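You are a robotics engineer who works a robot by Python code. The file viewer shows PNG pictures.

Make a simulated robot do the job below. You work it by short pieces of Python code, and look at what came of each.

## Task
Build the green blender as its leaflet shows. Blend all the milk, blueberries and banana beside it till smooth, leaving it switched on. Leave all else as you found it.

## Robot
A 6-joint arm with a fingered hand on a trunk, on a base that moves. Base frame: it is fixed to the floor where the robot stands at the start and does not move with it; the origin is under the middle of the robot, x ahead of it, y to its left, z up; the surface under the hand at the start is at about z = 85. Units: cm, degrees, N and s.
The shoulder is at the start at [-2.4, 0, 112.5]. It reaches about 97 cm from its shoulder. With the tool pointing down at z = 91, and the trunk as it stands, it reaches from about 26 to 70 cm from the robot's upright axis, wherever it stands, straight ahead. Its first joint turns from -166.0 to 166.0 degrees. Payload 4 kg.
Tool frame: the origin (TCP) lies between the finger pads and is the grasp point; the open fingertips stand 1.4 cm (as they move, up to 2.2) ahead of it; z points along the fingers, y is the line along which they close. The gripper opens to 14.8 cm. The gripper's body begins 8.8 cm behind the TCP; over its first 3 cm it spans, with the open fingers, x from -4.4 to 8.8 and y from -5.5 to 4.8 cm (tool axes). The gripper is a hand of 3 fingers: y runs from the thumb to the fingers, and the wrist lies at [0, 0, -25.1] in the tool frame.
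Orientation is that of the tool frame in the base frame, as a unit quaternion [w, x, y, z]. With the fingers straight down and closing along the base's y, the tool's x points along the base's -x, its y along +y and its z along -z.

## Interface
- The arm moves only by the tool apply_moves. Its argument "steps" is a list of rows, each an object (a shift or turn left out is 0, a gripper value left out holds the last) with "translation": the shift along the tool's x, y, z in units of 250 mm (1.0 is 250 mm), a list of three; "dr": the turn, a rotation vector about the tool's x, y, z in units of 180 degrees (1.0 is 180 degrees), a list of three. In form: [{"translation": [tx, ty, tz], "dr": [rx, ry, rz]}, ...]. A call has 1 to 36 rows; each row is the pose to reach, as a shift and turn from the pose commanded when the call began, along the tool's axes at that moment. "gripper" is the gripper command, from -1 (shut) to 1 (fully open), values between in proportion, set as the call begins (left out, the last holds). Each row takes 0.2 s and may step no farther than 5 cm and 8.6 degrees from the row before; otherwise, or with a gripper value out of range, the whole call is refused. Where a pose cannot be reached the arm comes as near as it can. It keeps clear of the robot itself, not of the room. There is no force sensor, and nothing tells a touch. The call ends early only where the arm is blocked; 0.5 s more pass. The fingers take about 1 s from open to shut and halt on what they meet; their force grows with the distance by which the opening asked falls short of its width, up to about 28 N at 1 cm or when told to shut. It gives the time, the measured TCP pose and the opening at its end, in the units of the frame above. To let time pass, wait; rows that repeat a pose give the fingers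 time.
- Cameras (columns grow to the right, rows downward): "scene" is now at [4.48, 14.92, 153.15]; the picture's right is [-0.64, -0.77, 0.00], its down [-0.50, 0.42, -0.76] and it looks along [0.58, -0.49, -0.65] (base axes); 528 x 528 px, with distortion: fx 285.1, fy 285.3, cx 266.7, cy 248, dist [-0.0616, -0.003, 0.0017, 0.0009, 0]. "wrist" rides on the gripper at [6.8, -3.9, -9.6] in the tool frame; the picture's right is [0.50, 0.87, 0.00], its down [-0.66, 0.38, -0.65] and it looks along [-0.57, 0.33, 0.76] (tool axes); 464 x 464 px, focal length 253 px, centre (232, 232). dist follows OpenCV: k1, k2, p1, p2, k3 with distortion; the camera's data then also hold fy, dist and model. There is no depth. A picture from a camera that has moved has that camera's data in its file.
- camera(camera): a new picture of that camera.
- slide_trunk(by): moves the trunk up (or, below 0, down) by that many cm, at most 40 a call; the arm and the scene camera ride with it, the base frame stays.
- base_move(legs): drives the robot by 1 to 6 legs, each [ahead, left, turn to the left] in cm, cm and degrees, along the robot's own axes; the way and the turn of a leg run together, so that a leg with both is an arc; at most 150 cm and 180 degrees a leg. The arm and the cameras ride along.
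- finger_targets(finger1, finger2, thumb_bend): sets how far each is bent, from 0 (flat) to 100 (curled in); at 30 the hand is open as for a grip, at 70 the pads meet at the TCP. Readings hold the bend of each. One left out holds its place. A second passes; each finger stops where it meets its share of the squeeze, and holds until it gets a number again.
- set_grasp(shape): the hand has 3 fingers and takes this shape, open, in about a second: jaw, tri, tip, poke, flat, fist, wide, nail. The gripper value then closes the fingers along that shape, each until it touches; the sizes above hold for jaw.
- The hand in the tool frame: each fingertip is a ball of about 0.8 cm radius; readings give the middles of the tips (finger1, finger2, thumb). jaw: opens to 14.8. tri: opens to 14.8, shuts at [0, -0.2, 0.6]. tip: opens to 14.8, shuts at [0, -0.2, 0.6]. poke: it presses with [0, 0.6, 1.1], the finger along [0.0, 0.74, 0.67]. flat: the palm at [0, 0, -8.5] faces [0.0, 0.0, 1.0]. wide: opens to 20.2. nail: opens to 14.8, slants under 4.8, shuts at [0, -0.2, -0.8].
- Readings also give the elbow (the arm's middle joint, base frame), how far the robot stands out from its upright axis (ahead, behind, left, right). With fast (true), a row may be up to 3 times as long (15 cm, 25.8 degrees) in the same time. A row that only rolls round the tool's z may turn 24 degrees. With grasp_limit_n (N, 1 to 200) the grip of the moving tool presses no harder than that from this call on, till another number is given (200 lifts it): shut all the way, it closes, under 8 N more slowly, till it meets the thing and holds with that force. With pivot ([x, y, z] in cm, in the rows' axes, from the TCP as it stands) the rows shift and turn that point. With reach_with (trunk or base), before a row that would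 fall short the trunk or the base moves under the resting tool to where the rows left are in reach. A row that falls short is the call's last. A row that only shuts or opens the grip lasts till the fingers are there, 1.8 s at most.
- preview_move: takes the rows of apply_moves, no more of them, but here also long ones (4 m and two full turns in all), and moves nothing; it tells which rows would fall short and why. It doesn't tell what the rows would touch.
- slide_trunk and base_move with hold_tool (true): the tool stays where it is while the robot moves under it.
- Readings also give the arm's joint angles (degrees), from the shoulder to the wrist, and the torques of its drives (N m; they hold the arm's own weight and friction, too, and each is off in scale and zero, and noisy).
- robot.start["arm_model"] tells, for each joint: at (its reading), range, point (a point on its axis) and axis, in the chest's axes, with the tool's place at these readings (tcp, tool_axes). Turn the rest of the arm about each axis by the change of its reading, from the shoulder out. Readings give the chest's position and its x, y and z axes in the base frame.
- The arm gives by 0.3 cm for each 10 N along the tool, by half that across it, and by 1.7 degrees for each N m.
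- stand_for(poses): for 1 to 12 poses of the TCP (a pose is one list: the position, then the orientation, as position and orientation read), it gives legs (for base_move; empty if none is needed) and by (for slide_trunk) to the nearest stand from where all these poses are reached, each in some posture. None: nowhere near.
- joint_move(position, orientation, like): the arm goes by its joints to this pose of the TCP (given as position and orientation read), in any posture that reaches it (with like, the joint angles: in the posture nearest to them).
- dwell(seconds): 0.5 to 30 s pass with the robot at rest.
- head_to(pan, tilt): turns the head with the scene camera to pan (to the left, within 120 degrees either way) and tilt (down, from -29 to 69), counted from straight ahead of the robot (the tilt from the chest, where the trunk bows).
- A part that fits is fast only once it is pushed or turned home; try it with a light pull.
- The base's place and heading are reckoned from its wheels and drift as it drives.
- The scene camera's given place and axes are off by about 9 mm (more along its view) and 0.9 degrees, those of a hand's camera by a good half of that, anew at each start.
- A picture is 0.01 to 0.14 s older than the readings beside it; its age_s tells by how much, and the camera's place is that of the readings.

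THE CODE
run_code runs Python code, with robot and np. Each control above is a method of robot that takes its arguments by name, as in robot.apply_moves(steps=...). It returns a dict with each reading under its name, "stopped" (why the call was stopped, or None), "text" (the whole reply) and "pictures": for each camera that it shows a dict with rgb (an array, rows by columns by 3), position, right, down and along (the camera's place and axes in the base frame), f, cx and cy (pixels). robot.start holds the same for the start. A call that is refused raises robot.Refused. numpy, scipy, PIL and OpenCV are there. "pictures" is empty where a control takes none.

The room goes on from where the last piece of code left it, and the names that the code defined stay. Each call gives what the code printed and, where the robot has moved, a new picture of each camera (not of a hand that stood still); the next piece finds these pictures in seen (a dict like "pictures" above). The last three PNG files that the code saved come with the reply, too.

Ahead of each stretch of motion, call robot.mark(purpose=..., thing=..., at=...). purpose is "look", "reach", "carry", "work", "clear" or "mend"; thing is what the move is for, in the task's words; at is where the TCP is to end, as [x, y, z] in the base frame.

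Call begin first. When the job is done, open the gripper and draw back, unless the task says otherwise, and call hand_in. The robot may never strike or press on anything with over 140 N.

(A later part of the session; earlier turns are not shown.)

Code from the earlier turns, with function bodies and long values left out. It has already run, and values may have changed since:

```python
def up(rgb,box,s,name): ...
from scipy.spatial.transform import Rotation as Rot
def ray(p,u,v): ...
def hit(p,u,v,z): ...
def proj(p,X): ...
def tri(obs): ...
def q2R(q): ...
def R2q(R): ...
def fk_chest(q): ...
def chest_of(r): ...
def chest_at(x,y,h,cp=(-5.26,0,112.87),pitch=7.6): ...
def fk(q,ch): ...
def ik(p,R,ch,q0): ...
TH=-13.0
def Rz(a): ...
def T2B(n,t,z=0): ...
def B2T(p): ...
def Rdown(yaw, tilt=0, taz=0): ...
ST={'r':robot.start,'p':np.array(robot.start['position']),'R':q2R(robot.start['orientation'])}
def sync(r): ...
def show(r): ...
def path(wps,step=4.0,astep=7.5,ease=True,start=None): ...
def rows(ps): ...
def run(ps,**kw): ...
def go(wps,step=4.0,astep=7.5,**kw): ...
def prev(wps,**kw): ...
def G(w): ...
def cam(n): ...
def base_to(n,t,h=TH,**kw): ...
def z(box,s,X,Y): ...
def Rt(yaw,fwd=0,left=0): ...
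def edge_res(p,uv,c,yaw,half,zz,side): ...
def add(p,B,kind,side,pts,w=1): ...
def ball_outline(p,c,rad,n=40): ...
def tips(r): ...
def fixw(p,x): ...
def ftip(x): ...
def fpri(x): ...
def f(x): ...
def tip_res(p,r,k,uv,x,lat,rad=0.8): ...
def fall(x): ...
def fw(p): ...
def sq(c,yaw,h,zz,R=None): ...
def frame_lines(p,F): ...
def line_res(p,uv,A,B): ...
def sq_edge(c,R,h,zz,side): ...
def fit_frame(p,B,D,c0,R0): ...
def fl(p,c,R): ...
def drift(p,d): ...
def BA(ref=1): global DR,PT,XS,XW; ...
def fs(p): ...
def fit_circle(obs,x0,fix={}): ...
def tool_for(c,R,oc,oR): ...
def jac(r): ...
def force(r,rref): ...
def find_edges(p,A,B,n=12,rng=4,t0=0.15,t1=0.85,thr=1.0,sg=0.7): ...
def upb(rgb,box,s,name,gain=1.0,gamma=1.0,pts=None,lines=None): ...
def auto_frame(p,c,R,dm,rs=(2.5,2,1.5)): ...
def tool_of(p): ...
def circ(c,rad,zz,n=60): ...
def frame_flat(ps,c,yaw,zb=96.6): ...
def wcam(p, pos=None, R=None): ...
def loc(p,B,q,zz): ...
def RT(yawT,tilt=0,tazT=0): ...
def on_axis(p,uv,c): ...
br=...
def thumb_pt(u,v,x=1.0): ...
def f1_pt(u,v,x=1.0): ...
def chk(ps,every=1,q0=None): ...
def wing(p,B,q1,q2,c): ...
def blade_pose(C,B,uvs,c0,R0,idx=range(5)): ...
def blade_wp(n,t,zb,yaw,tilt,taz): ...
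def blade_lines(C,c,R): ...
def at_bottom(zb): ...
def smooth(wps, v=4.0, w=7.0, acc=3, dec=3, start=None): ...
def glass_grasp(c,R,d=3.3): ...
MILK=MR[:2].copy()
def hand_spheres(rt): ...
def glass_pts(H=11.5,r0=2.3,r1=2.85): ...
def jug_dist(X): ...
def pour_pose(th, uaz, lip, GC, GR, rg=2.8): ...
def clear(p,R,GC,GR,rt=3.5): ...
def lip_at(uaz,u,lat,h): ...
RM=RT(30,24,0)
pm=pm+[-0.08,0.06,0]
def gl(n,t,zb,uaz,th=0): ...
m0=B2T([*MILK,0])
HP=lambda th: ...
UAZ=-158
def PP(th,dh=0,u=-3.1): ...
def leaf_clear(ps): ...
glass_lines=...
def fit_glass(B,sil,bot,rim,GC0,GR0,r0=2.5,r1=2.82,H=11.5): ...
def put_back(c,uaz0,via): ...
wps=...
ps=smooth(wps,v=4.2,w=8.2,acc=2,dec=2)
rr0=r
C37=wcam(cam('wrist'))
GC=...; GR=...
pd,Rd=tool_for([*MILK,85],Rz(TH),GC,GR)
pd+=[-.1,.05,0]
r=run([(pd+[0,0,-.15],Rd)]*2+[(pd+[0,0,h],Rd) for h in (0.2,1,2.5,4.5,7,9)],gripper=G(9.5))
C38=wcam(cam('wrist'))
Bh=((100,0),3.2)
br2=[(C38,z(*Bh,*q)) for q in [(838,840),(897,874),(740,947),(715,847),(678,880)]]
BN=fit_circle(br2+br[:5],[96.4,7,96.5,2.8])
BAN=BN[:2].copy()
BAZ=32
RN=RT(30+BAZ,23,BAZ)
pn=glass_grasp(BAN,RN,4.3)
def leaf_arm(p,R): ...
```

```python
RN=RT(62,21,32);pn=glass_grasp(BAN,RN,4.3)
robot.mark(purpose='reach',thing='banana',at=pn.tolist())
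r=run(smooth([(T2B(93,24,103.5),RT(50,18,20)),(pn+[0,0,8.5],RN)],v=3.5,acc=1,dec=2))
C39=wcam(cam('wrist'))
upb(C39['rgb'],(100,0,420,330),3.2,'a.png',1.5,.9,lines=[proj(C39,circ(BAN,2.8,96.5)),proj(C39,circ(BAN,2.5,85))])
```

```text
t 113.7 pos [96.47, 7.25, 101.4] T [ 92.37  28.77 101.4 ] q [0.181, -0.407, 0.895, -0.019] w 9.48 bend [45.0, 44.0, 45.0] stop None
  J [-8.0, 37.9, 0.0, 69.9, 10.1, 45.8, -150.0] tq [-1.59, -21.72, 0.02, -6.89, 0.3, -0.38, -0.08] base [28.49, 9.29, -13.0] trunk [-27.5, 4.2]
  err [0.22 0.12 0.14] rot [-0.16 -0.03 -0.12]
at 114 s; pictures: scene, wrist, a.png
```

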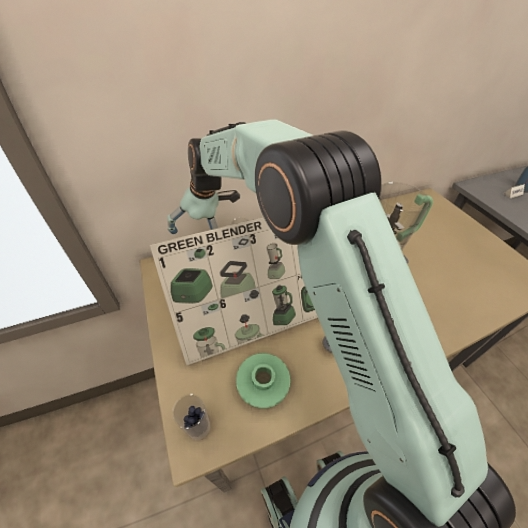

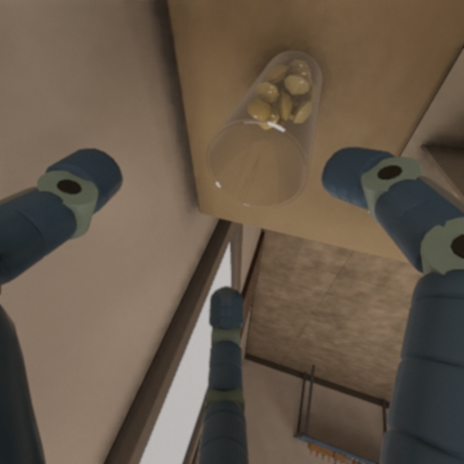

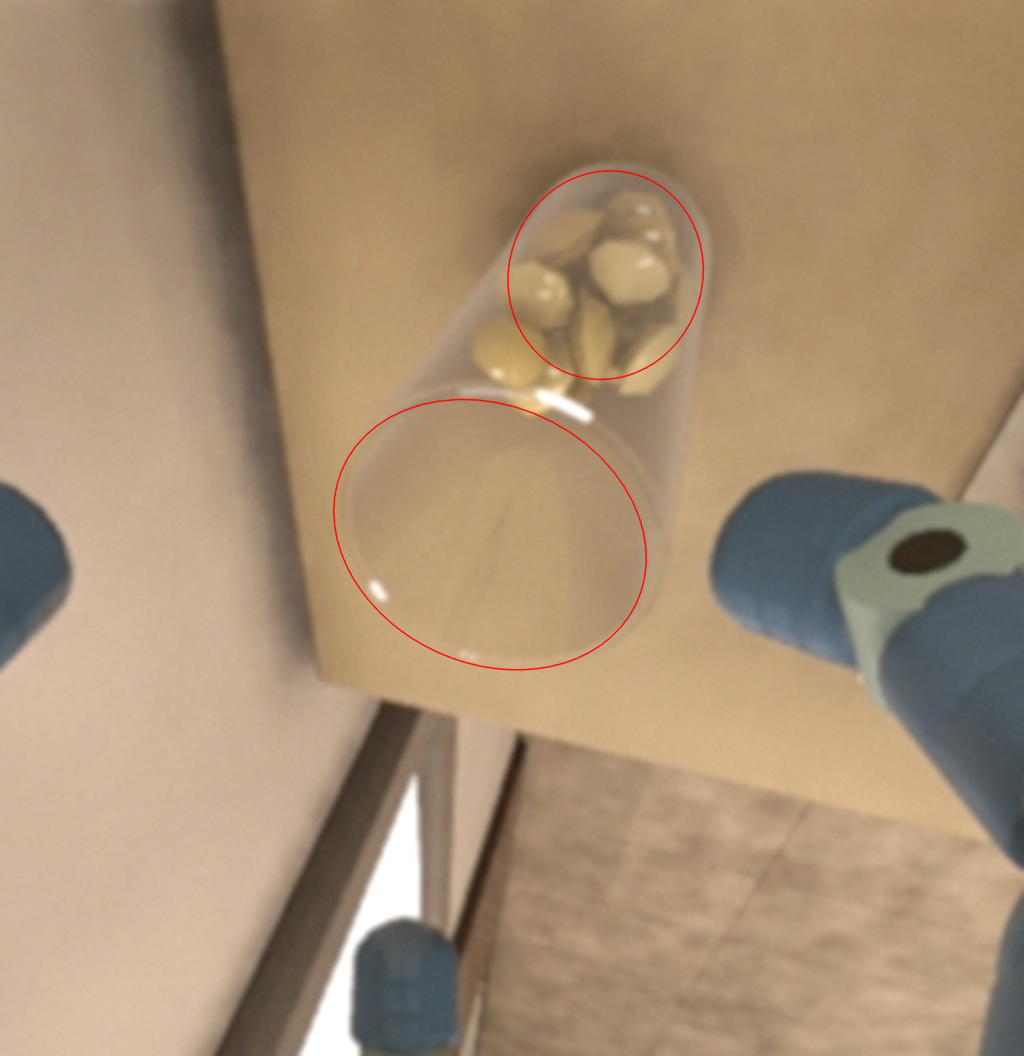

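```python
BN=fit_circle([(C39,z(*Bh,*q)) for q in [(565,400),(470,388),(380,420),(338,500),(372,595),(467,659),(560,668),(640,625),(664,550),(640,465)]],[96.4,7,96.5,2.8],{2:96.5})
BAN=BN[:2].copy();pn=glass_grasp(BAN,RN,4.3)+[-.12,0,-.05]
r=run(smooth([(pn+[0,0,4],RN),(pn,RN,2)],v=2.5,acc=1,dec=2));rn0=r
r=run([(pn,RN)]*3,gripper=-1,grasp_limit_n=16);print(r['fingertips'])
C40=wcam(cam('wrist'))
GC=C40['tR'].inv().apply(np.array([*BAN,85])-C40['tp']);GR=RN.inv()*Rz(TH+BAZ)
upb(C40['rgb'],(30,30,430,420),2.6,'a.png',1.5,.9,lines=glass_lines(C40,C40['tp'],C40['tR'])[:2])
upb(cam('scene')['rgb'],(120,120,340,280),5,'c.png',1.1)
```

```text
circle [96.2   7.09 96.5   2.9 ] T [92.14 28.55 96.5 ] 0.04
t 115.2 pos [96.11, 6.93, 92.88] T [92.09 28.37 92.88] q [0.181, -0.407, 0.895, -0.019] w 9.48 bend [45.0, 44.0, 45.0] stop None
  J [-7.7, 43.5, 0.0, 74.5, 12.6, 35.9, -153.4] tq [-1.78, -23.15, 0.22, -7.05, 0.25, -0.5, 0.07] base [28.49, 9.29, -13.0] trunk [-27.5, 4.2]
  err [ 0.23 -0.09  0.17] rot [-0.16 -0.03 -0.12]
t 117.6 pos [96.1, 6.94, 92.9] T [92.08 28.38 92.9 ] q [0.18, -0.406, 0.896, -0.019] w 5.22 bend [56.0, 57.0, 56.0] stop None
  J [-7.7, 43.4, 0.0, 74.5, 12.5, 36.0, -153.3] tq [-1.84, -22.48, -0.11, -7.09, 0.16, -0.42, 0.12] base [28.49, 9.3, -13.0] trunk [-27.5, 4.2]
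  err [ 0.22 -0.08  0.19] rot [-0.18  0.09 -0.27]
[[2.98, 1.8, 0.59], [-2.63, 1.6, 0.47], [0.02, -3.26, 0.51]]
at 118 s; pictures: scene, wrist, a.png, c.png
```

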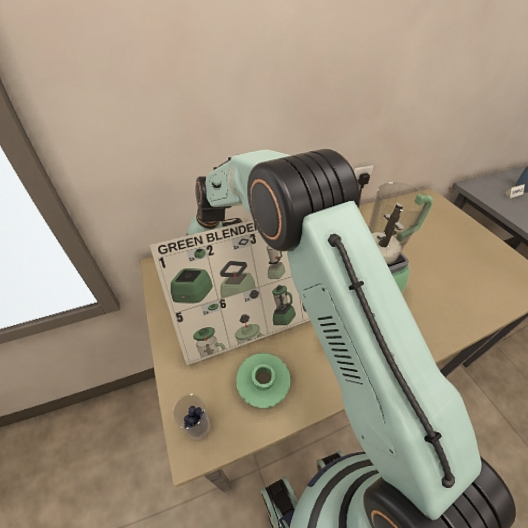

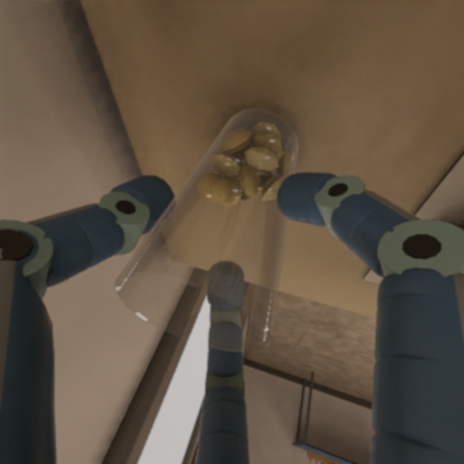

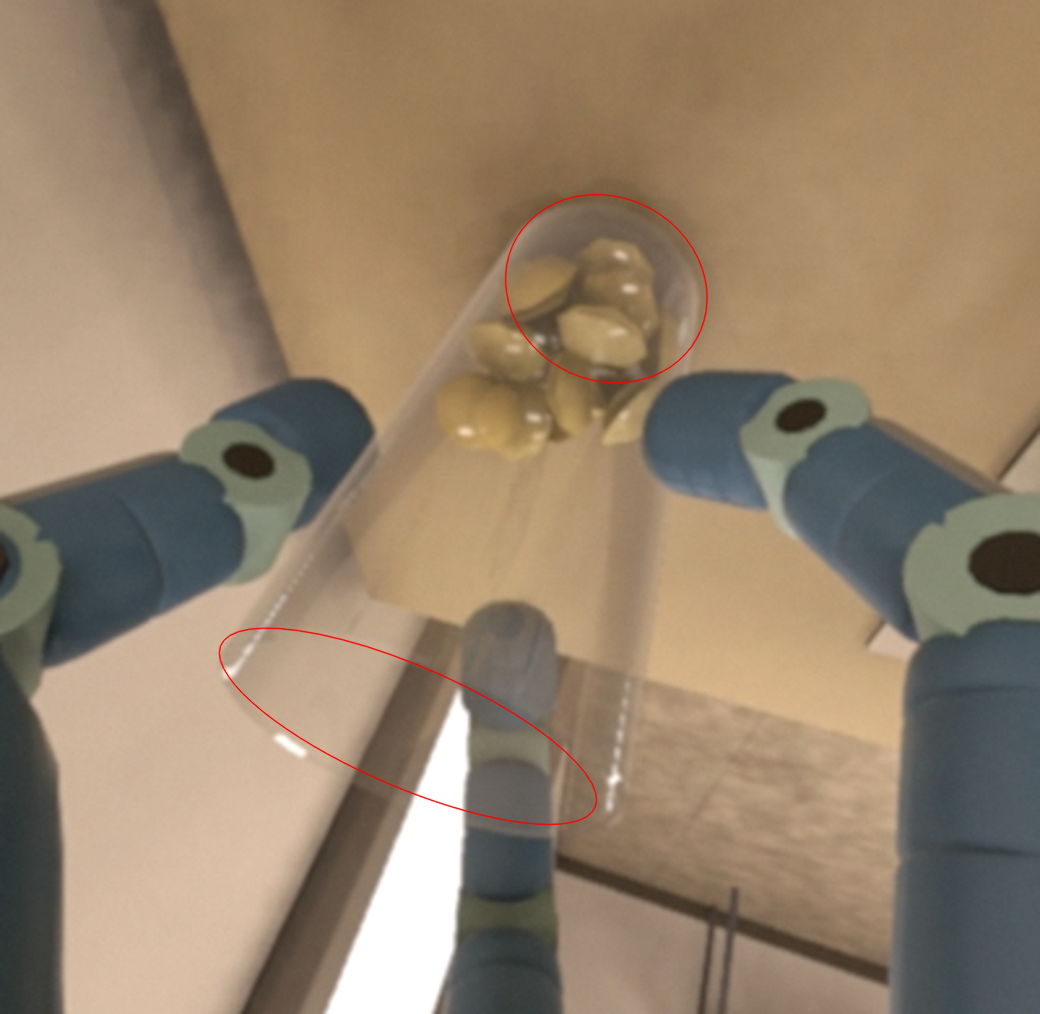

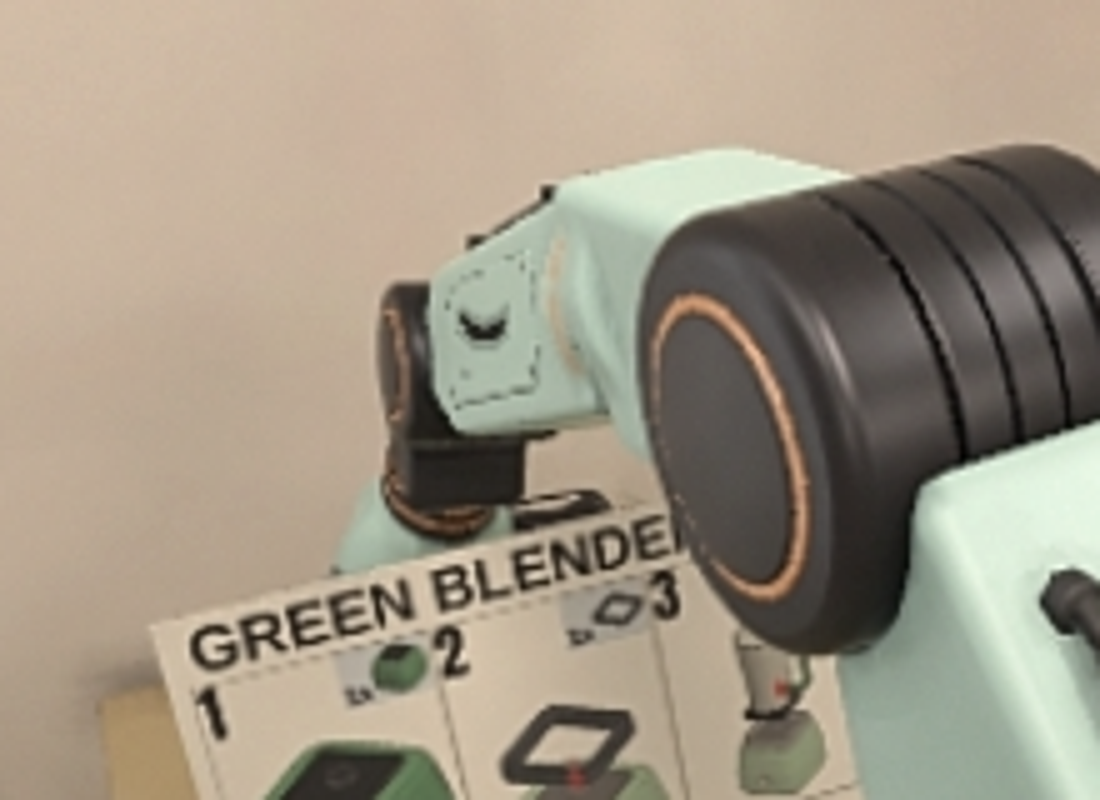

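```python
def leaf_hand(ps,rt=3.5):
    S=hand_spheres(rt);m=99
    for p,R in ps:
        X=Rz(-TH).apply(p+R.apply(S[:,:3]));k=np.clip(((X[:,0]-63)*15.1+(X[:,2]-85)*26.6)/(15.1**2+26.6**2),0,1)
        m=min(m,(np.linalg.norm(np.c_[X[:,0]-63-15.1*k,np.maximum(np.maximum(-2.4-X[:,1],X[:,1]-39.7),0),X[:,2]-85-26.6*k],axis=1)-S[:,3]).min())
    return m
b0=B2T([*BAN,0]);LAT=-1.0
HP=lambda th:np.interp(th,[25,35,45,55,65,75,85,95,105,115,125,135,145],[9.5,6.3,4.8,3.7,2.9,2.3,1.8,1.4,1.5,2.6,4.2,6.0,8.3])
def PP(th,dh=0,u=-2.7): return pour_pose(th,UAZ,lip_at(UAZ,u,LAT,HP(th)+dh),GC,GR)
via=lambda:[gl(b0[0],b0[1]-1.5,100,10),gl(89,17,113,-35),gl(82,3,117,-95),gl(76,-6,117.8,-140,10)]
wps=[(pn+[0,0,3],RN,1.5)]+via()+[PP(28,.3),PP(42,.3),PP(58,.3)]
ps=smooth(wps,v=3.8,w=7.5,acc=2,dec=3)
chk(ps,6);cl=(min(min(clear(p,R,GC,GR)) for p,R in ps),leaf_clear(ps),leaf_hand(ps));print(len(ps),cl)
if min(cl)>1.2:
    robot.mark(purpose='carry',thing='banana',at=ps[-1][0].tolist())
    r=run(ps);print(r['fingertips'])
    C41=wcam(cam('wrist'));S21=cam('scene')
    upb(C41['rgb'],(0,0,464,420),2.4,'a.png',1.5,.9,lines=glass_lines(C41,C41['tp'],C41['tR']))
    upb(S21['rgb'],(310,110,470,300),6,'b.png',1.1)
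```

```text
0 [91.8 28.4 93. ] [  -8.   43.   75.   13.   36. -154.] 0.0 wrist [ 84.  24. 116.]
6 [ 91.9  26.3 109.7] [  -8.   32.   67.    3.   53. -132.] 0.0 wrist [ 83.  24. 133.]
12 [ 88.4  16.2 121.2] [ -5.  24.  61. -12.  69. -87.] 0.0 wrist [ 80.  20. 145.]
18 [ 83.5   6.  124.4] [  1.  24.  55. -19.  85. -51.] 0.0 wrist [ 80.  14. 148.]
24 [ 77.1  -4.1 125.5] [ 15.  26.  49. -12.  98. -24.] 0.0 wrist [ 79.   2. 150.]
30 [ 73.4 -10.5 123.7] [ 35.  20.  64.  15.  86. -10.] 0.0 wrist [ 69. -13. 148.]
35 [ 73.6 -10.3 121.7] [ 45.  15.  83.  44.  74. -31.] 0.0 wrist [ 61. -19. 142.]
36 (np.float64(1.6419607602528945), np.float64(5.580076604332186), np.float64(2.3453610439269674))
t 125.2 pos [69.59, -26.74, 121.79] T [ 73.82 -10.4  121.79] q [0.022, 0.852, 0.417, 0.315] w 5.1 bend [56.0, 58.0, 56.0] stop None
  J [45.4, 15.6, 0.0, 82.3, 43.6, 74.3, -31.3] tq [0.09, -15.51, 0.03, -7.78, 0.88, -0.11, 0.09] base [28.49, 9.3, -13.0] trunk [-27.5, 4.2]
  err [ 0.22 -0.12  0.1 ] rot [-0.11  0.15  0.14]
[[2.95, 1.71, 0.65], [-2.75, 1.48, 0.55], [0.02, -3.26, 0.51]]
at 125 s; pictures: scene, wrist, a.png, b.png
```

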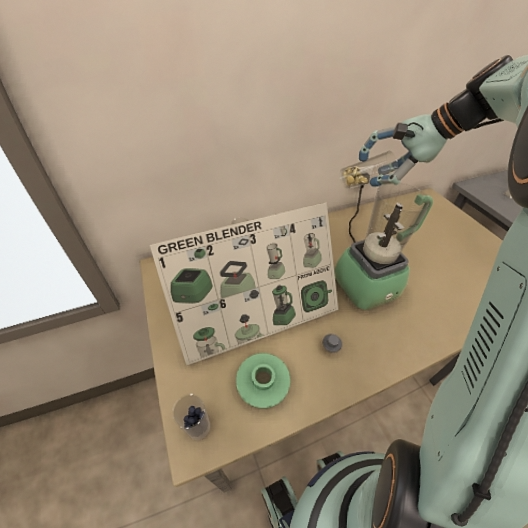

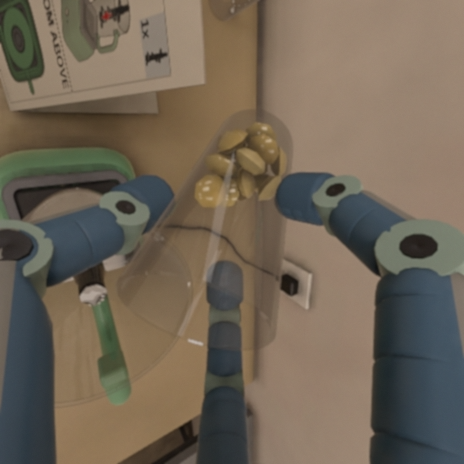

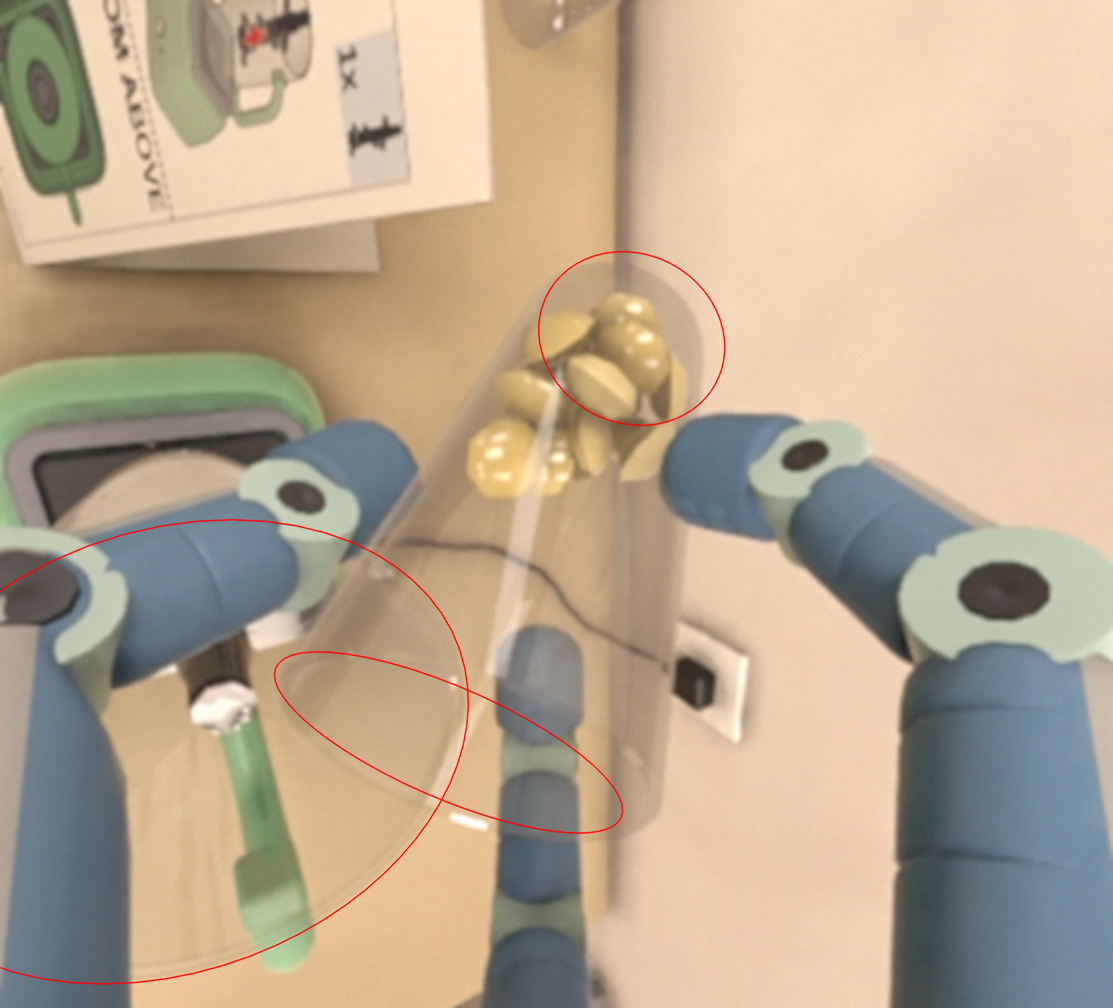

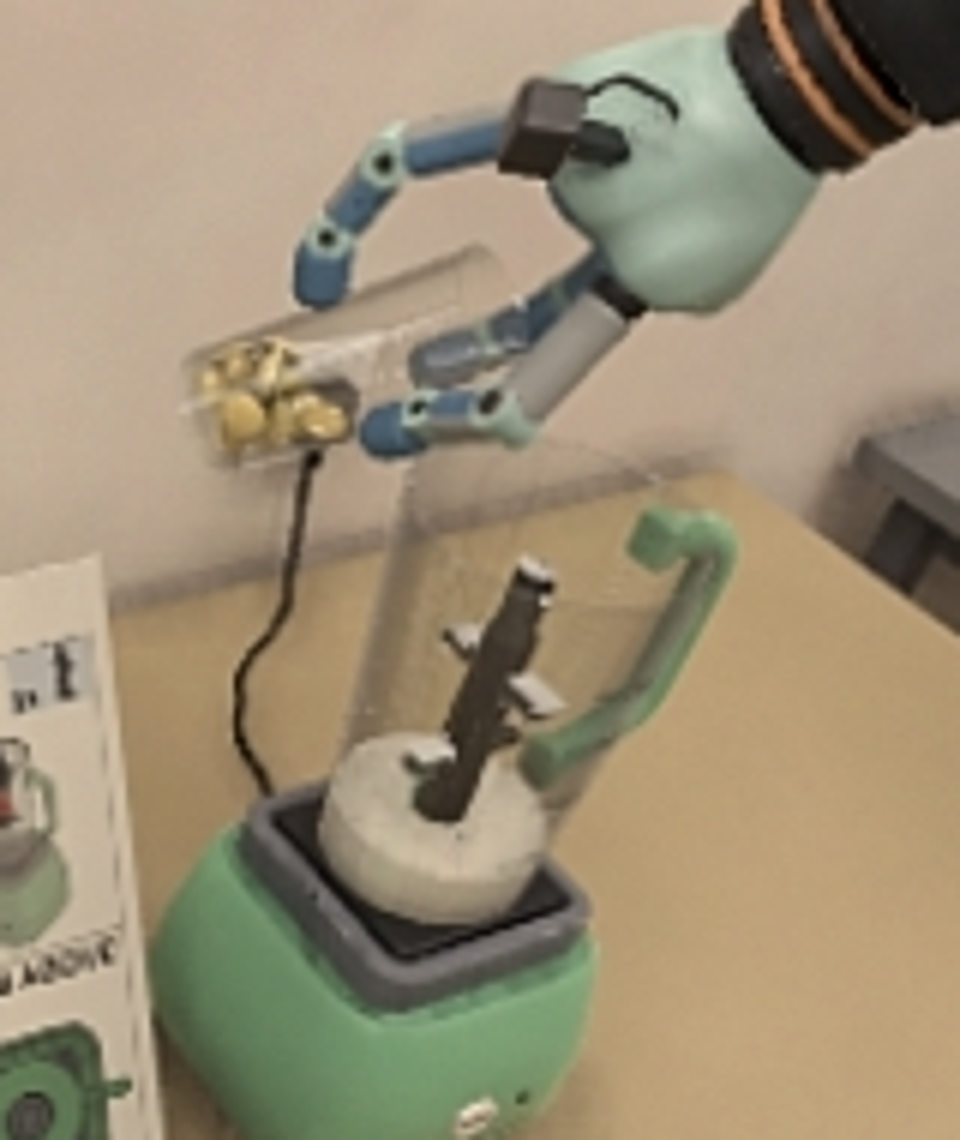

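```python
GC,GR=fit_glass(((0,0),2.4),[(535,295),(470,390),(420,470),(330,615),(703,360),(697,415),(680,600),(662,790)],[(560,272),(605,257),(650,266),(688,305)],[(468,821),(360,772),(640,832),(282,700)],GC,GR,r0=2.5,r1=2.85)
print('alpha',np.degrees(np.arccos(-GR.apply([0,0,1])[2])),'lip',GC+GR.apply([2.8,0,11.5]))
def heights(u,lat,ths,m=0.65):
    H=[]
    for th in ths:
        for h in np.arange(0.8,16,.1):
            if min(clear(*pour_pose(th,UAZ,lip_at(UAZ,u,lat,h),GC,GR),GC,GR,3.4))>m:break
        H.append(round(float(h),1))
    return H
THS=[55,65,75,85,95,105,115,125,135,145]
for u,lat in((-2.7,-1),(-2.2,-1.8),(-1.2,-1.8)): print(u,lat,heights(u,lat,THS))
HH=heights(-2.2,-1.7,THS)
def PQ(th,dh=0): return pour_pose(th,UAZ,lip_at(UAZ,-2.2,-1.7,np.interp(th,THS,HH)+dh),GC,GR)
chk([PQ(t) for t in (65,85,105,115,125,130,135,140)])
```

```text
[ 0.12  0.1  -0.16 -0.62 -4.97] [-0.06  0.03  0.01 -0.03 -0.02 -0.03 -0.01  0.    0.04  0.04  0.06  0.05
  0.02  0.04  0.04  0.02  0.01  0.01 -0.02]
alpha 16.037874833028795 lip [-3.35 -1.8  -2.82]
-2.7 -1 [3.0, 2.2, 1.6, 1.1, 0.8, 1.3, 2.7, 4.1, 6.2, 8.5]
-2.2 -1.8 [3.2, 2.5, 1.8, 1.2, 0.8, 1.3, 2.6, 4.1, 5.6, 7.9]
-1.2 -1.8 [3.7, 2.7, 1.9, 1.2, 0.8, 1.3, 2.5, 3.7, 5.3, 7.0]
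0 [ 72.7 -10.1 120.8] [ 50.  14.  92.  58.  73. -44.] 0.0 wrist [ 57. -21. 137.]
1 [ 72.2 -10.4 121. ] [ 55.  18. 100.  78.  82. -62.] 0.0 wrist [ 53. -24. 130.]
2 [ 71.3 -11.1 122.3] [ 58.  24. 104.  93.  95. -73.] 0.0 wrist [ 51. -25. 123.]
3 [ 70.7 -11.5 124.2] [ 58.  27. 105.  99. 102. -75.] 0.0 wrist [ 50. -25. 120.]
4 [ 70.1 -11.9 125.9] [ 57.  29. 106. 106. 110. -76.] 0.0 wrist [ 50. -25. 118.]
5 [ 69.7 -12.2 126.8] [ 56.  30. 106. 110. 113. -76.] 0.0 wrist [ 51. -25. 117.]
6 [ 69.4 -12.4 127.7] [ 56.  31. 107. 114. 115. -76.] 1.0 wrist [ 51. -25. 116.]
7 [ 69.1 -12.6 128.8] [ 55.  29. 107. 118. 115. -74.] 2.71 wrist [ 52. -24. 117.]
at 125 s; pictures: none, as the robot has not moved
```

```python
def PQ(th,dh=0):
    ua=np.interp(th,[58,110,145],[-158,-166,-178]);return pour_pose(th,ua,lip_at(ua,-2.2,-1.7,np.interp(th,THS,HH)+dh),GC,GR)
robot.mark(purpose='work',thing='banana',at=PQ(118)[0].tolist())
ths=[60,65,71,77,83,88,92,95,98,101,103,105,107,109,111,113,115,116.5,118,118,118]
ps=[PQ(t,0.15) for t in ths];print(min(min(clear(p,R,GC,GR,3.4)) for p,R in ps))
r=run(ps);print(r['fingertips'])
C42=wcam(cam('wrist'));S22=cam('scene')
upb(C42['rgb'],(0,0,464,464),2.4,'a.png',1.5,.9,lines=glass_lines(C42,C42['tp'],C42['tR']))
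upb(S22['rgb'],(310,110,490,320),5.4,'b.png',1.1)
```

```text
0.7964050275313326
t 129.7 pos [66.84, -27.99, 124.95] T [ 71.42 -12.24 124.95] q [0.129, 0.59, 0.22, 0.766] w 5.1 bend [56.0, 58.0, 56.0] stop None
  J [56.8, 23.3, 0.0, 112.9, 109.2, 97.8, -79.5] tq [0.36, -15.47, -0.3, -6.61, 0.73, 0.66, 0.13] base [28.49, 9.3, -13.0] trunk [-27.5, 4.2]
  err [ 0.22 -0.16  0.07] rot [-0.32 -0.03  0.17]
[[2.93, 1.83, 0.63], [-2.75, 1.48, 0.55], [0.02, -3.26, 0.51]]
at 130 s; pictures: scene, wrist, a.png, b.png
```

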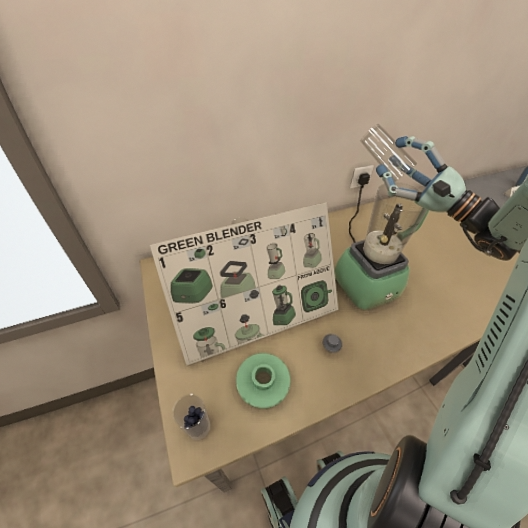

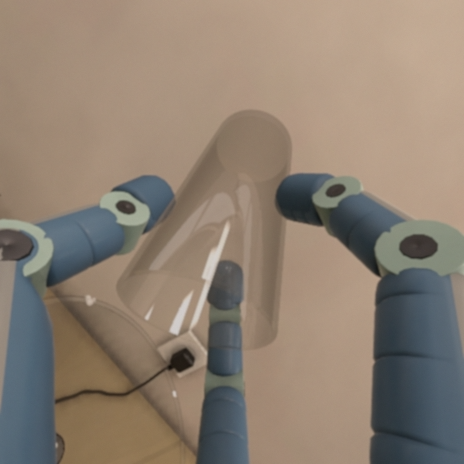

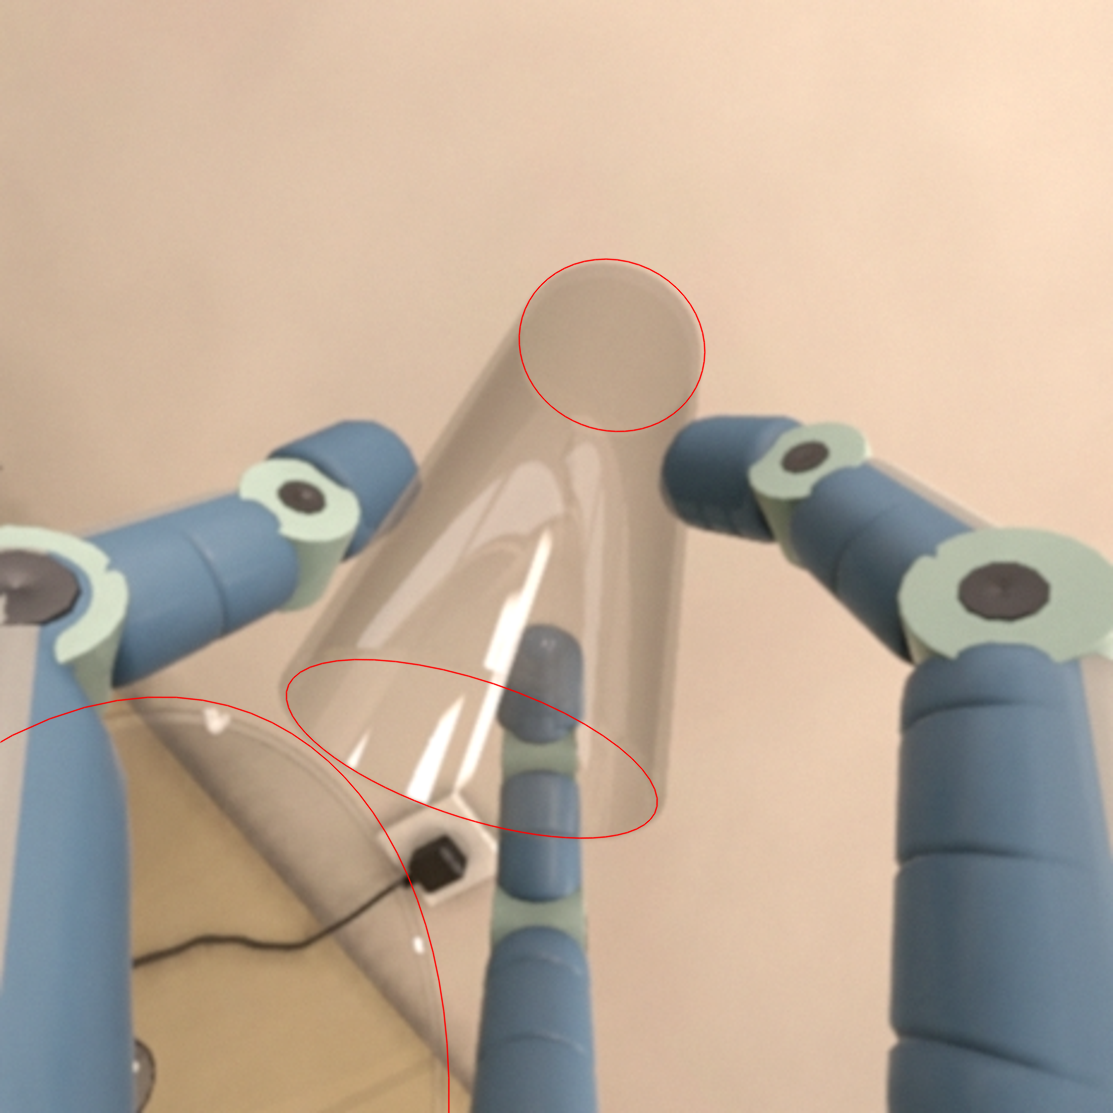

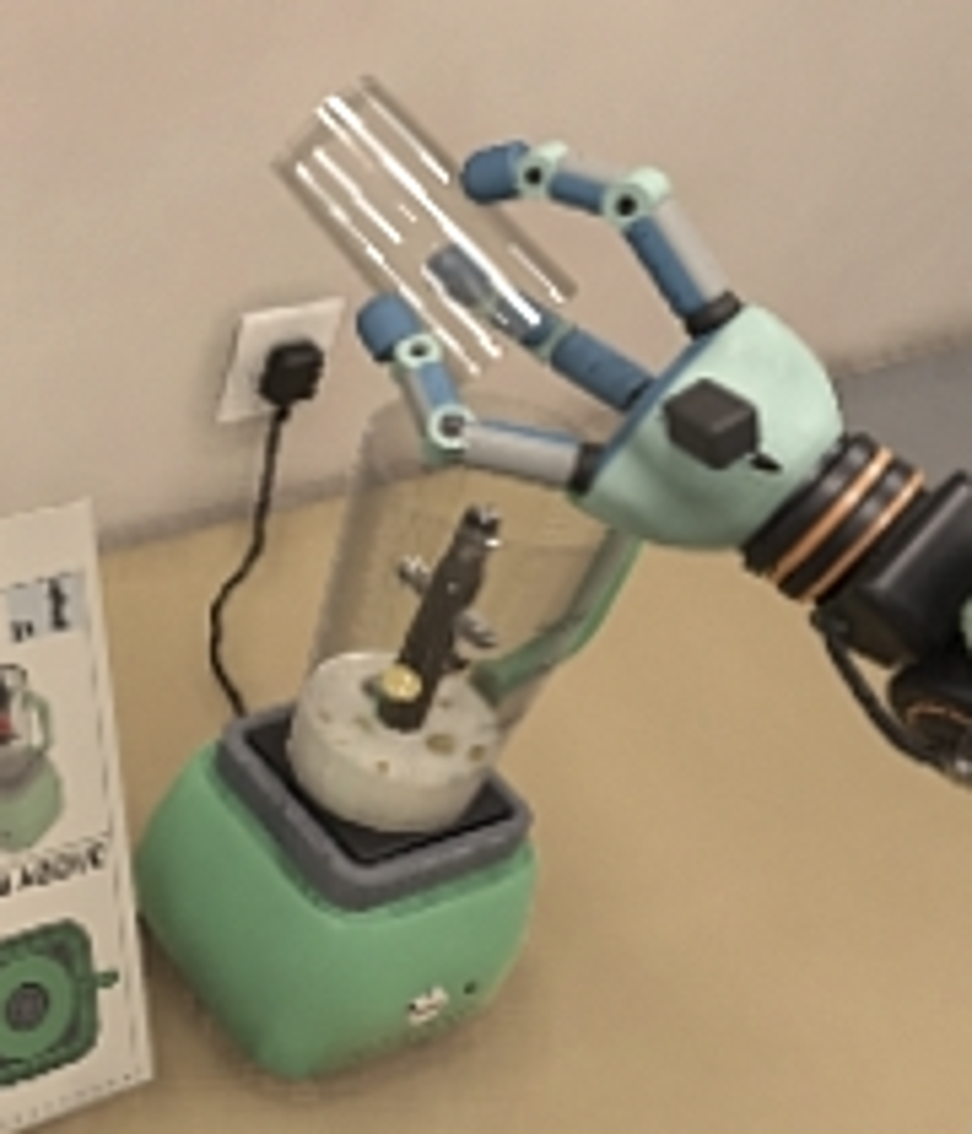

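```python
pd,Rd=tool_for([*BAN,85],Rz(TH+BAZ-10),GC,GR*Rot.from_euler('y',-3,degrees=True))
wps=[PQ(t,1.0) for t in (105,85,62)]+[PP(42,1),PP(28,1)]+via()[::-1]+[(pd+[0,0,3.5],Rd),(pd+[0,0,0.9],Rd,1.5)]
ps=smooth(wps,v=4.4,w=8.2,acc=2,dec=2)
chk(ps,8);cl=(min(min(clear(p,R,GC,GR)) for p,R in ps),leaf_clear(ps),leaf_hand(ps));print(len(ps),cl)
robot.mark(purpose='carry',thing='banana glass',at=pd.tolist())
r=run(ps);rr0=r
C43=wcam(cam('wrist'))
upb(C43['rgb'],(30,30,430,400),2.6,'a.png',1.5,.9,lines=glass_lines(C43,C43['tp'],C43['tR'])[:2])
```

```text
0 [ 71.3 -12.  124.5] [ 57.  23. 113. 107.  96. -79.] 0.0 wrist [ 49. -22. 120.]
8 [ 73.  -10.1 121.9] [ 47.  14.  87.  48.  73. -35.] 0.0 wrist [ 59. -19. 141.]
16 [ 76.1  -5.5 125.4] [ 20.  25.  50.  -5.  97. -21.] 0.0 wrist [ 77.  -2. 150.]
24 [ 85.    8.6 123.8] [  1.  26.  52. -13.  85. -63.] 0.0 wrist [ 81.  14. 148.]
32 [ 91.1  23.6 114.5] [  -7.   32.   57.   -1.   67. -117.] 0.0 wrist [ 84.  23. 139.]
40 [92.5 28.6 93.6] [ -10.   47.   63.    3.   50. -134.] 0.0 wrist [ 87.  26. 118.]
41 (np.float64(0.953268270378562), np.float64(5.568117812174879), np.float64(5.4089809515860265))
t 138.6 pos [96.71, 6.95, 93.83] T [92.67 28.53 93.83] q [0.116, -0.333, 0.936, -0.017] w 5.08 bend [56.0, 58.0, 56.0] stop None
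  J [-9.6, 47.4, 0.0, 63.0, 2.8, 49.2, -134.3] tq [-1.21, -23.58, 0.12, -7.44, 0.09, -0.42, 0.05] base [28.49, 9.3, -13.0] trunk [-27.5, 4.2]
  err [ 0.17 -0.12  0.2 ] rot [-0.07 -0.44  0.28]
at 139 s; pictures: scene, wrist, a.png
```

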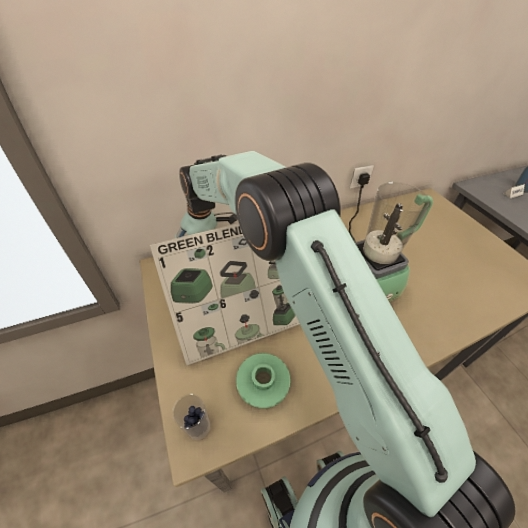

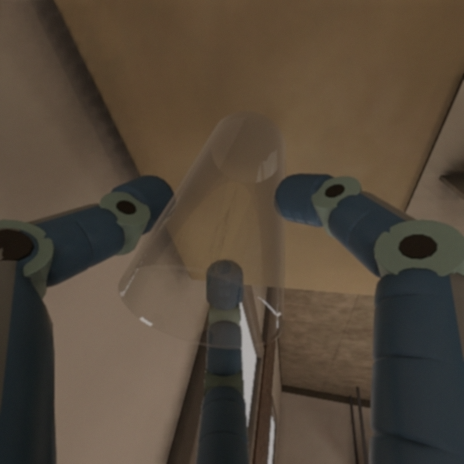

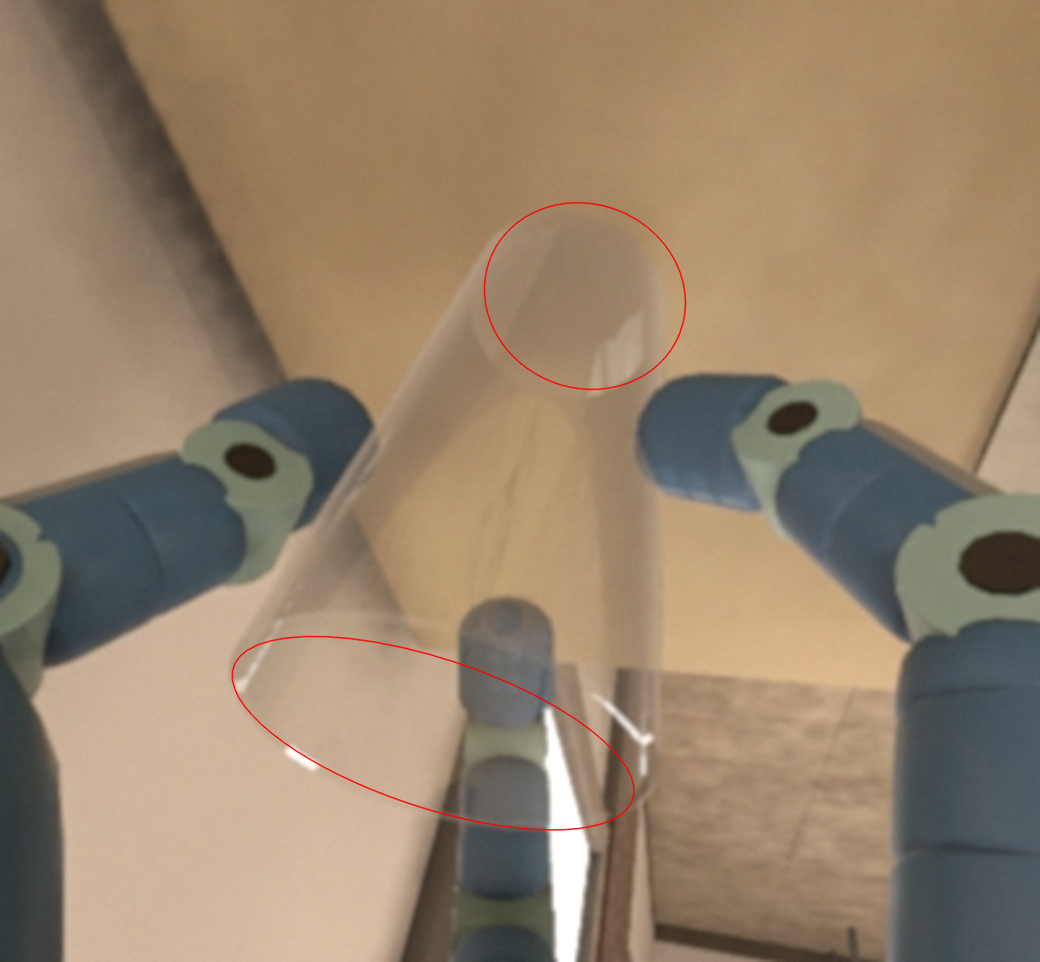

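```python
GC,GR=fit_glass(((30,30),2.6),[(480,257),(425,345),(375,430),(265,610),(663,310),(663,365),(662,560),(660,720)],[(510,222),(565,207),(612,220),(648,258)],[(300,758),(240,690),(645,790),(590,825),(330,610)],GC,GR,r0=2.5,r1=2.85)
print('alpha',np.degrees(np.arccos(-GR.apply([0,0,1])[2])),'bottom',C43['tp']+C43['tR'].apply(GC))
pd,Rd=tool_for([*BAN,85],Rz(TH+BAZ-10),GC,GR);pd+=[0.1,.05,0];print(pd)
r=go([(pd+[0,0,0.4],Rd),(pd+[0,0,-0.25],Rd,0.35)],astep=3);print(force(r,rr0))
robot.mark(purpose='clear',thing='banana glass',at=(pd+[0,0,10]).tolist())
r=run([(pd+[0,0,-.25],Rd)]*2+[(pd+[0,0,h],Rd) for h in (0.2,1,2.5,4.5,7,9.5)],gripper=G(9.5))
C44=wcam(cam('wrist'))
upb(C44['rgb'],(100,0,420,330),3.2,'a.png',1.5,.9,lines=[proj(C44,circ(BAN,2.8,96.5)),proj(C44,circ(BAN,2.5,85))])
BER=np.array([56.73,27.73]);UB=200
RBe=RT(UB+30,25,UB);pe=glass_grasp(BER,RBe,4.0)
wps=[(T2B(88,29,118),RT(25,8,10)),(T2B(74,32,121),RT(-35,0,0)),(T2B(57,37,115),RT(-100,15,UB)),(pe+[0,0,12],RBe),(pe+[0,0,9],RBe)]
ps=smooth(wps,v=4.5,w=8.3,acc=1,dec=2);chk(ps+[(pe,RBe)],5);print(len(ps),leaf_hand(ps,5.5))
prev([w[:2] for w in wps]+[(pe,RBe)])
```

```text
[ 0.12 -0.03  0.05  0.58 -4.15] [-0.06 -0.01 -0.03 -0.   -0.04 -0.02  0.01  0.01  0.02  0.05  0.05  0.04
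  0.03  0.03  0.05  0.07  0.03  0.01 -0.    0.  ]
alpha 11.878199669417869 bottom [96.87  7.13 85.91]
[96.27  7.15 92.81]
t 139.4 pos [96.4, 7.1, 92.81] T [92.33 28.6  92.81] q [0.102, -0.333, 0.937, -0.018] w 5.09 bend [56.0, 58.0, 56.0] stop None
  J [-9.9, 48.6, 0.0, 62.2, 1.7, 50.1, -133.4] tq [-2.18, -21.64, -0.69, -6.81, 0.07, -0.34, 0.03] base [28.49, 9.29, -13.0] trunk [-27.5, 4.2]
  err [ 0.13 -0.05  0.25] rot [ 0.05 -0.01  0.19]
[-0.25 -0.46  2.39]
t 142.3 pos [96.51, 7.07, 102.35] T [ 92.45  28.6  102.35] q [0.102, -0.333, 0.937, -0.018] w 9.4 bend [44.0, 44.0, 45.0] stop None
  J [-10.1, 43.0, 0.0, 56.7, 1.4, 61.2, -132.8] tq [-1.56, -22.81, 0.03, -7.74, 0.1, -0.21, -0.07] base [28.49, 9.3, -13.0] trunk [-27.5, 4.2]
  err [ 0.24 -0.08  0.04] rot [ 0.05 -0.01  0.19]
0 [ 91.8  28.6 104.7] [ -11.   41.   56.    1.   64. -129.] 0.0 wrist [ 87.  27. 129.]
5 [ 86.6  29.2 118.7] [-13.  34.  46.  -3.  86. -94.] 0.0 wrist [ 84.  29. 144.]
10 [ 78.7  30.8 120.7] [-17.  23.  62.  -3.  86. -56.] 0.0 wrist [ 78.  31. 146.]
15 [ 70.2  33.  120.6] [-23.  14.  76.  -4.  86. -17.] 0.0 wrist [ 71.  34. 146.]
20 [ 61.4  35.6 117.4] [-30.   9.  89.  -3.  86.  24.] 0.0 wrist [ 66.  38. 142.]
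25 [ 51.9  38.9 110.8] [-38.   9. 104.   1.  81.  64.] 0.0 wrist [ 60.  42. 134.]
30 [49.3 39.9 93. ] [-38.  26. 114.   4.  58.  76.] 0.0 wrist [ 59.  43. 116.]
30 4.730725909402214
would fall short: row 4, 5, 6 (row 4: joint 6 at its end (1 is at the shoulder); short by 4.9 cm and 127.0 degrees; another posture of the arm reaches the last pose; with reach_with the robot looks for a place from which the rows are in reach)
fingertips at the last pose, as now bent (base frame): [[61.9, 28.2, 90.2], [54.9, 22.6, 93.7], [53.7, 32.2, 93.7]]
at 142 s; pictures: scene, wrist, a.png
```

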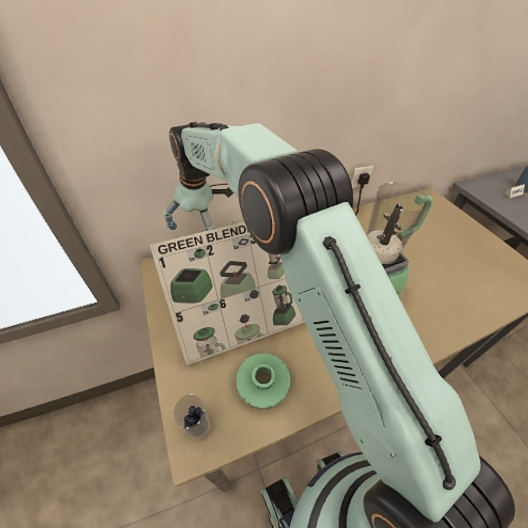

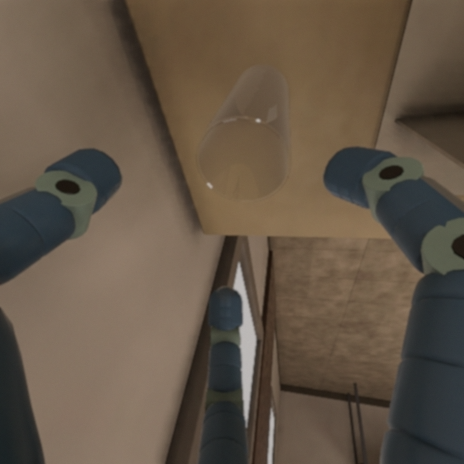

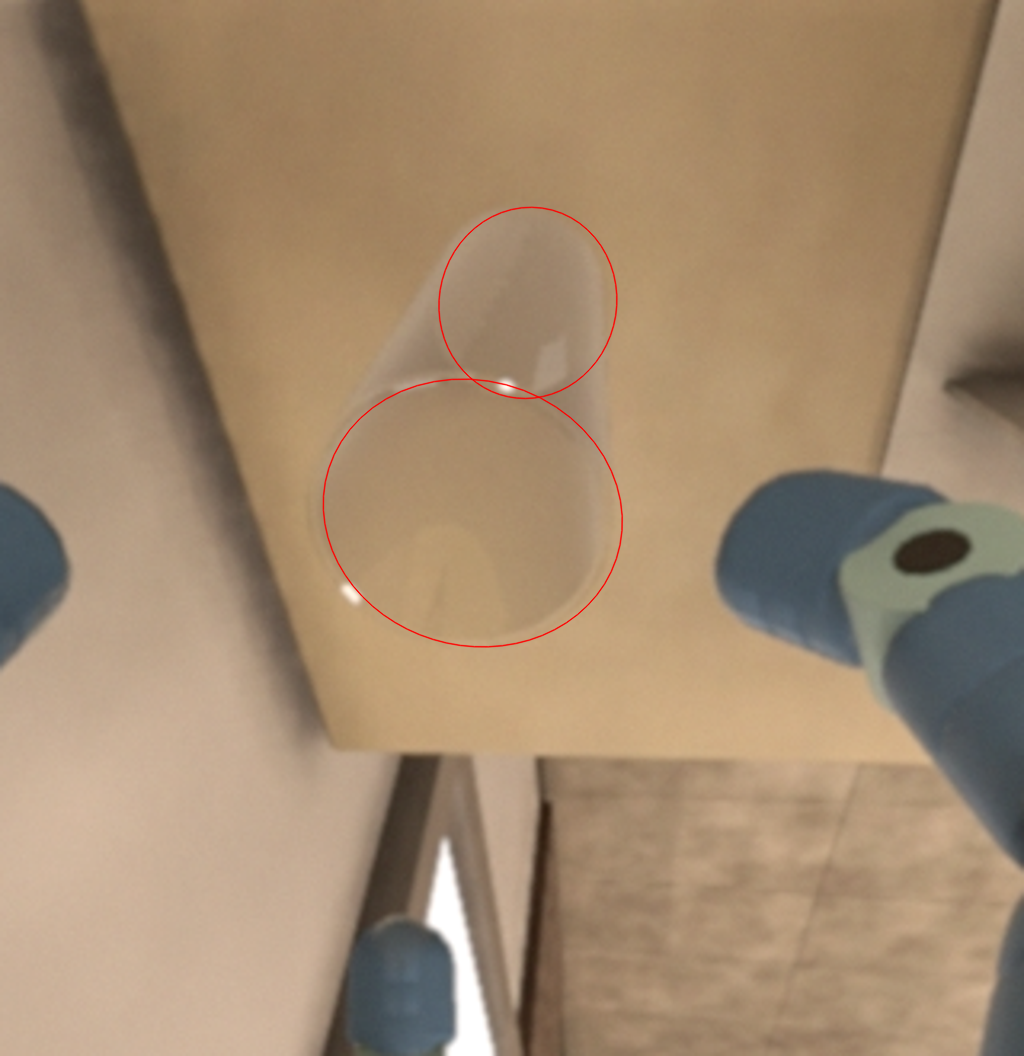

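```python
def rows(ps):
    p0,R0=ST['p'],ST['R'];out=[];pv=np.zeros(3)
    for p,R in ps:
        v=(R0.inv()*R).as_rotvec();n=np.linalg.norm(v)
        if n>1e-6:
            v2=v*(1-2*np.pi/n)
            if np.linalg.norm(v2-pv)<np.linalg.norm(v-pv): v=v2
        pv=v;out.append({'translation':(R0.inv().apply(p-p0)/25).tolist(),'dr':(v/np.pi).tolist()})
    return out
print(robot.preview_move(steps=rows(ps+[(pe,RBe)]))['text'])
UB=210;RBe=RT(UB+30,25,UB);pe=glass_grasp(BER,RBe,4.0)
wps=[(T2B(88,29,118),RT(28,8,10)),(T2B(74,32,121),RT(-30,0,0)),(T2B(57,37,115),RT(-92,15,UB)),(pe+[0,0,12],RBe),(pe+[0,0,9],RBe)]
ps=smooth(wps,v=4.5,w=8.3,acc=1,dec=2);chk(ps+[(pe,RBe)],10);print(len(ps),leaf_hand(ps,5.5))
print(robot.preview_move(steps=rows(ps+[(pe,RBe)]))['text'], np.abs([a['dr'] for a in rows(ps)]).max())
```

```text
every row is in reach
fingertips at the last pose, as now bent (base frame): [[61.9, 28.2, 90.2], [54.9, 22.6, 93.7], [53.7, 32.2, 93.7]]
0 [ 91.8  28.6 104.7] [ -10.   41.   56.    1.   64. -129.] 0.0 wrist [ 87.  27. 129.]
10 [ 78.4  30.9 120.7] [-18.  22.  62.  -3.  86. -59.] 0.0 wrist [ 77.  31. 146.]
20 [ 60.3  35.9 116.9] [-32.   9.  91.  -5.  86.  23.] 0.0 wrist [ 65.  39. 141.]
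29 [49.3 39.9 93. ] [-41.  27. 113.  -0.  59.  72.] 0.0 wrist [ 58.  45. 116.]
29 4.778969348993323
every row is in reach
fingertips at the last pose, as now bent (base frame): [[61.7, 29.1, 90.2], [55.8, 22.4, 93.7], [53.0, 31.5, 93.7]] 0.9064925749341425
at 142 s; pictures: scene, wrist
```

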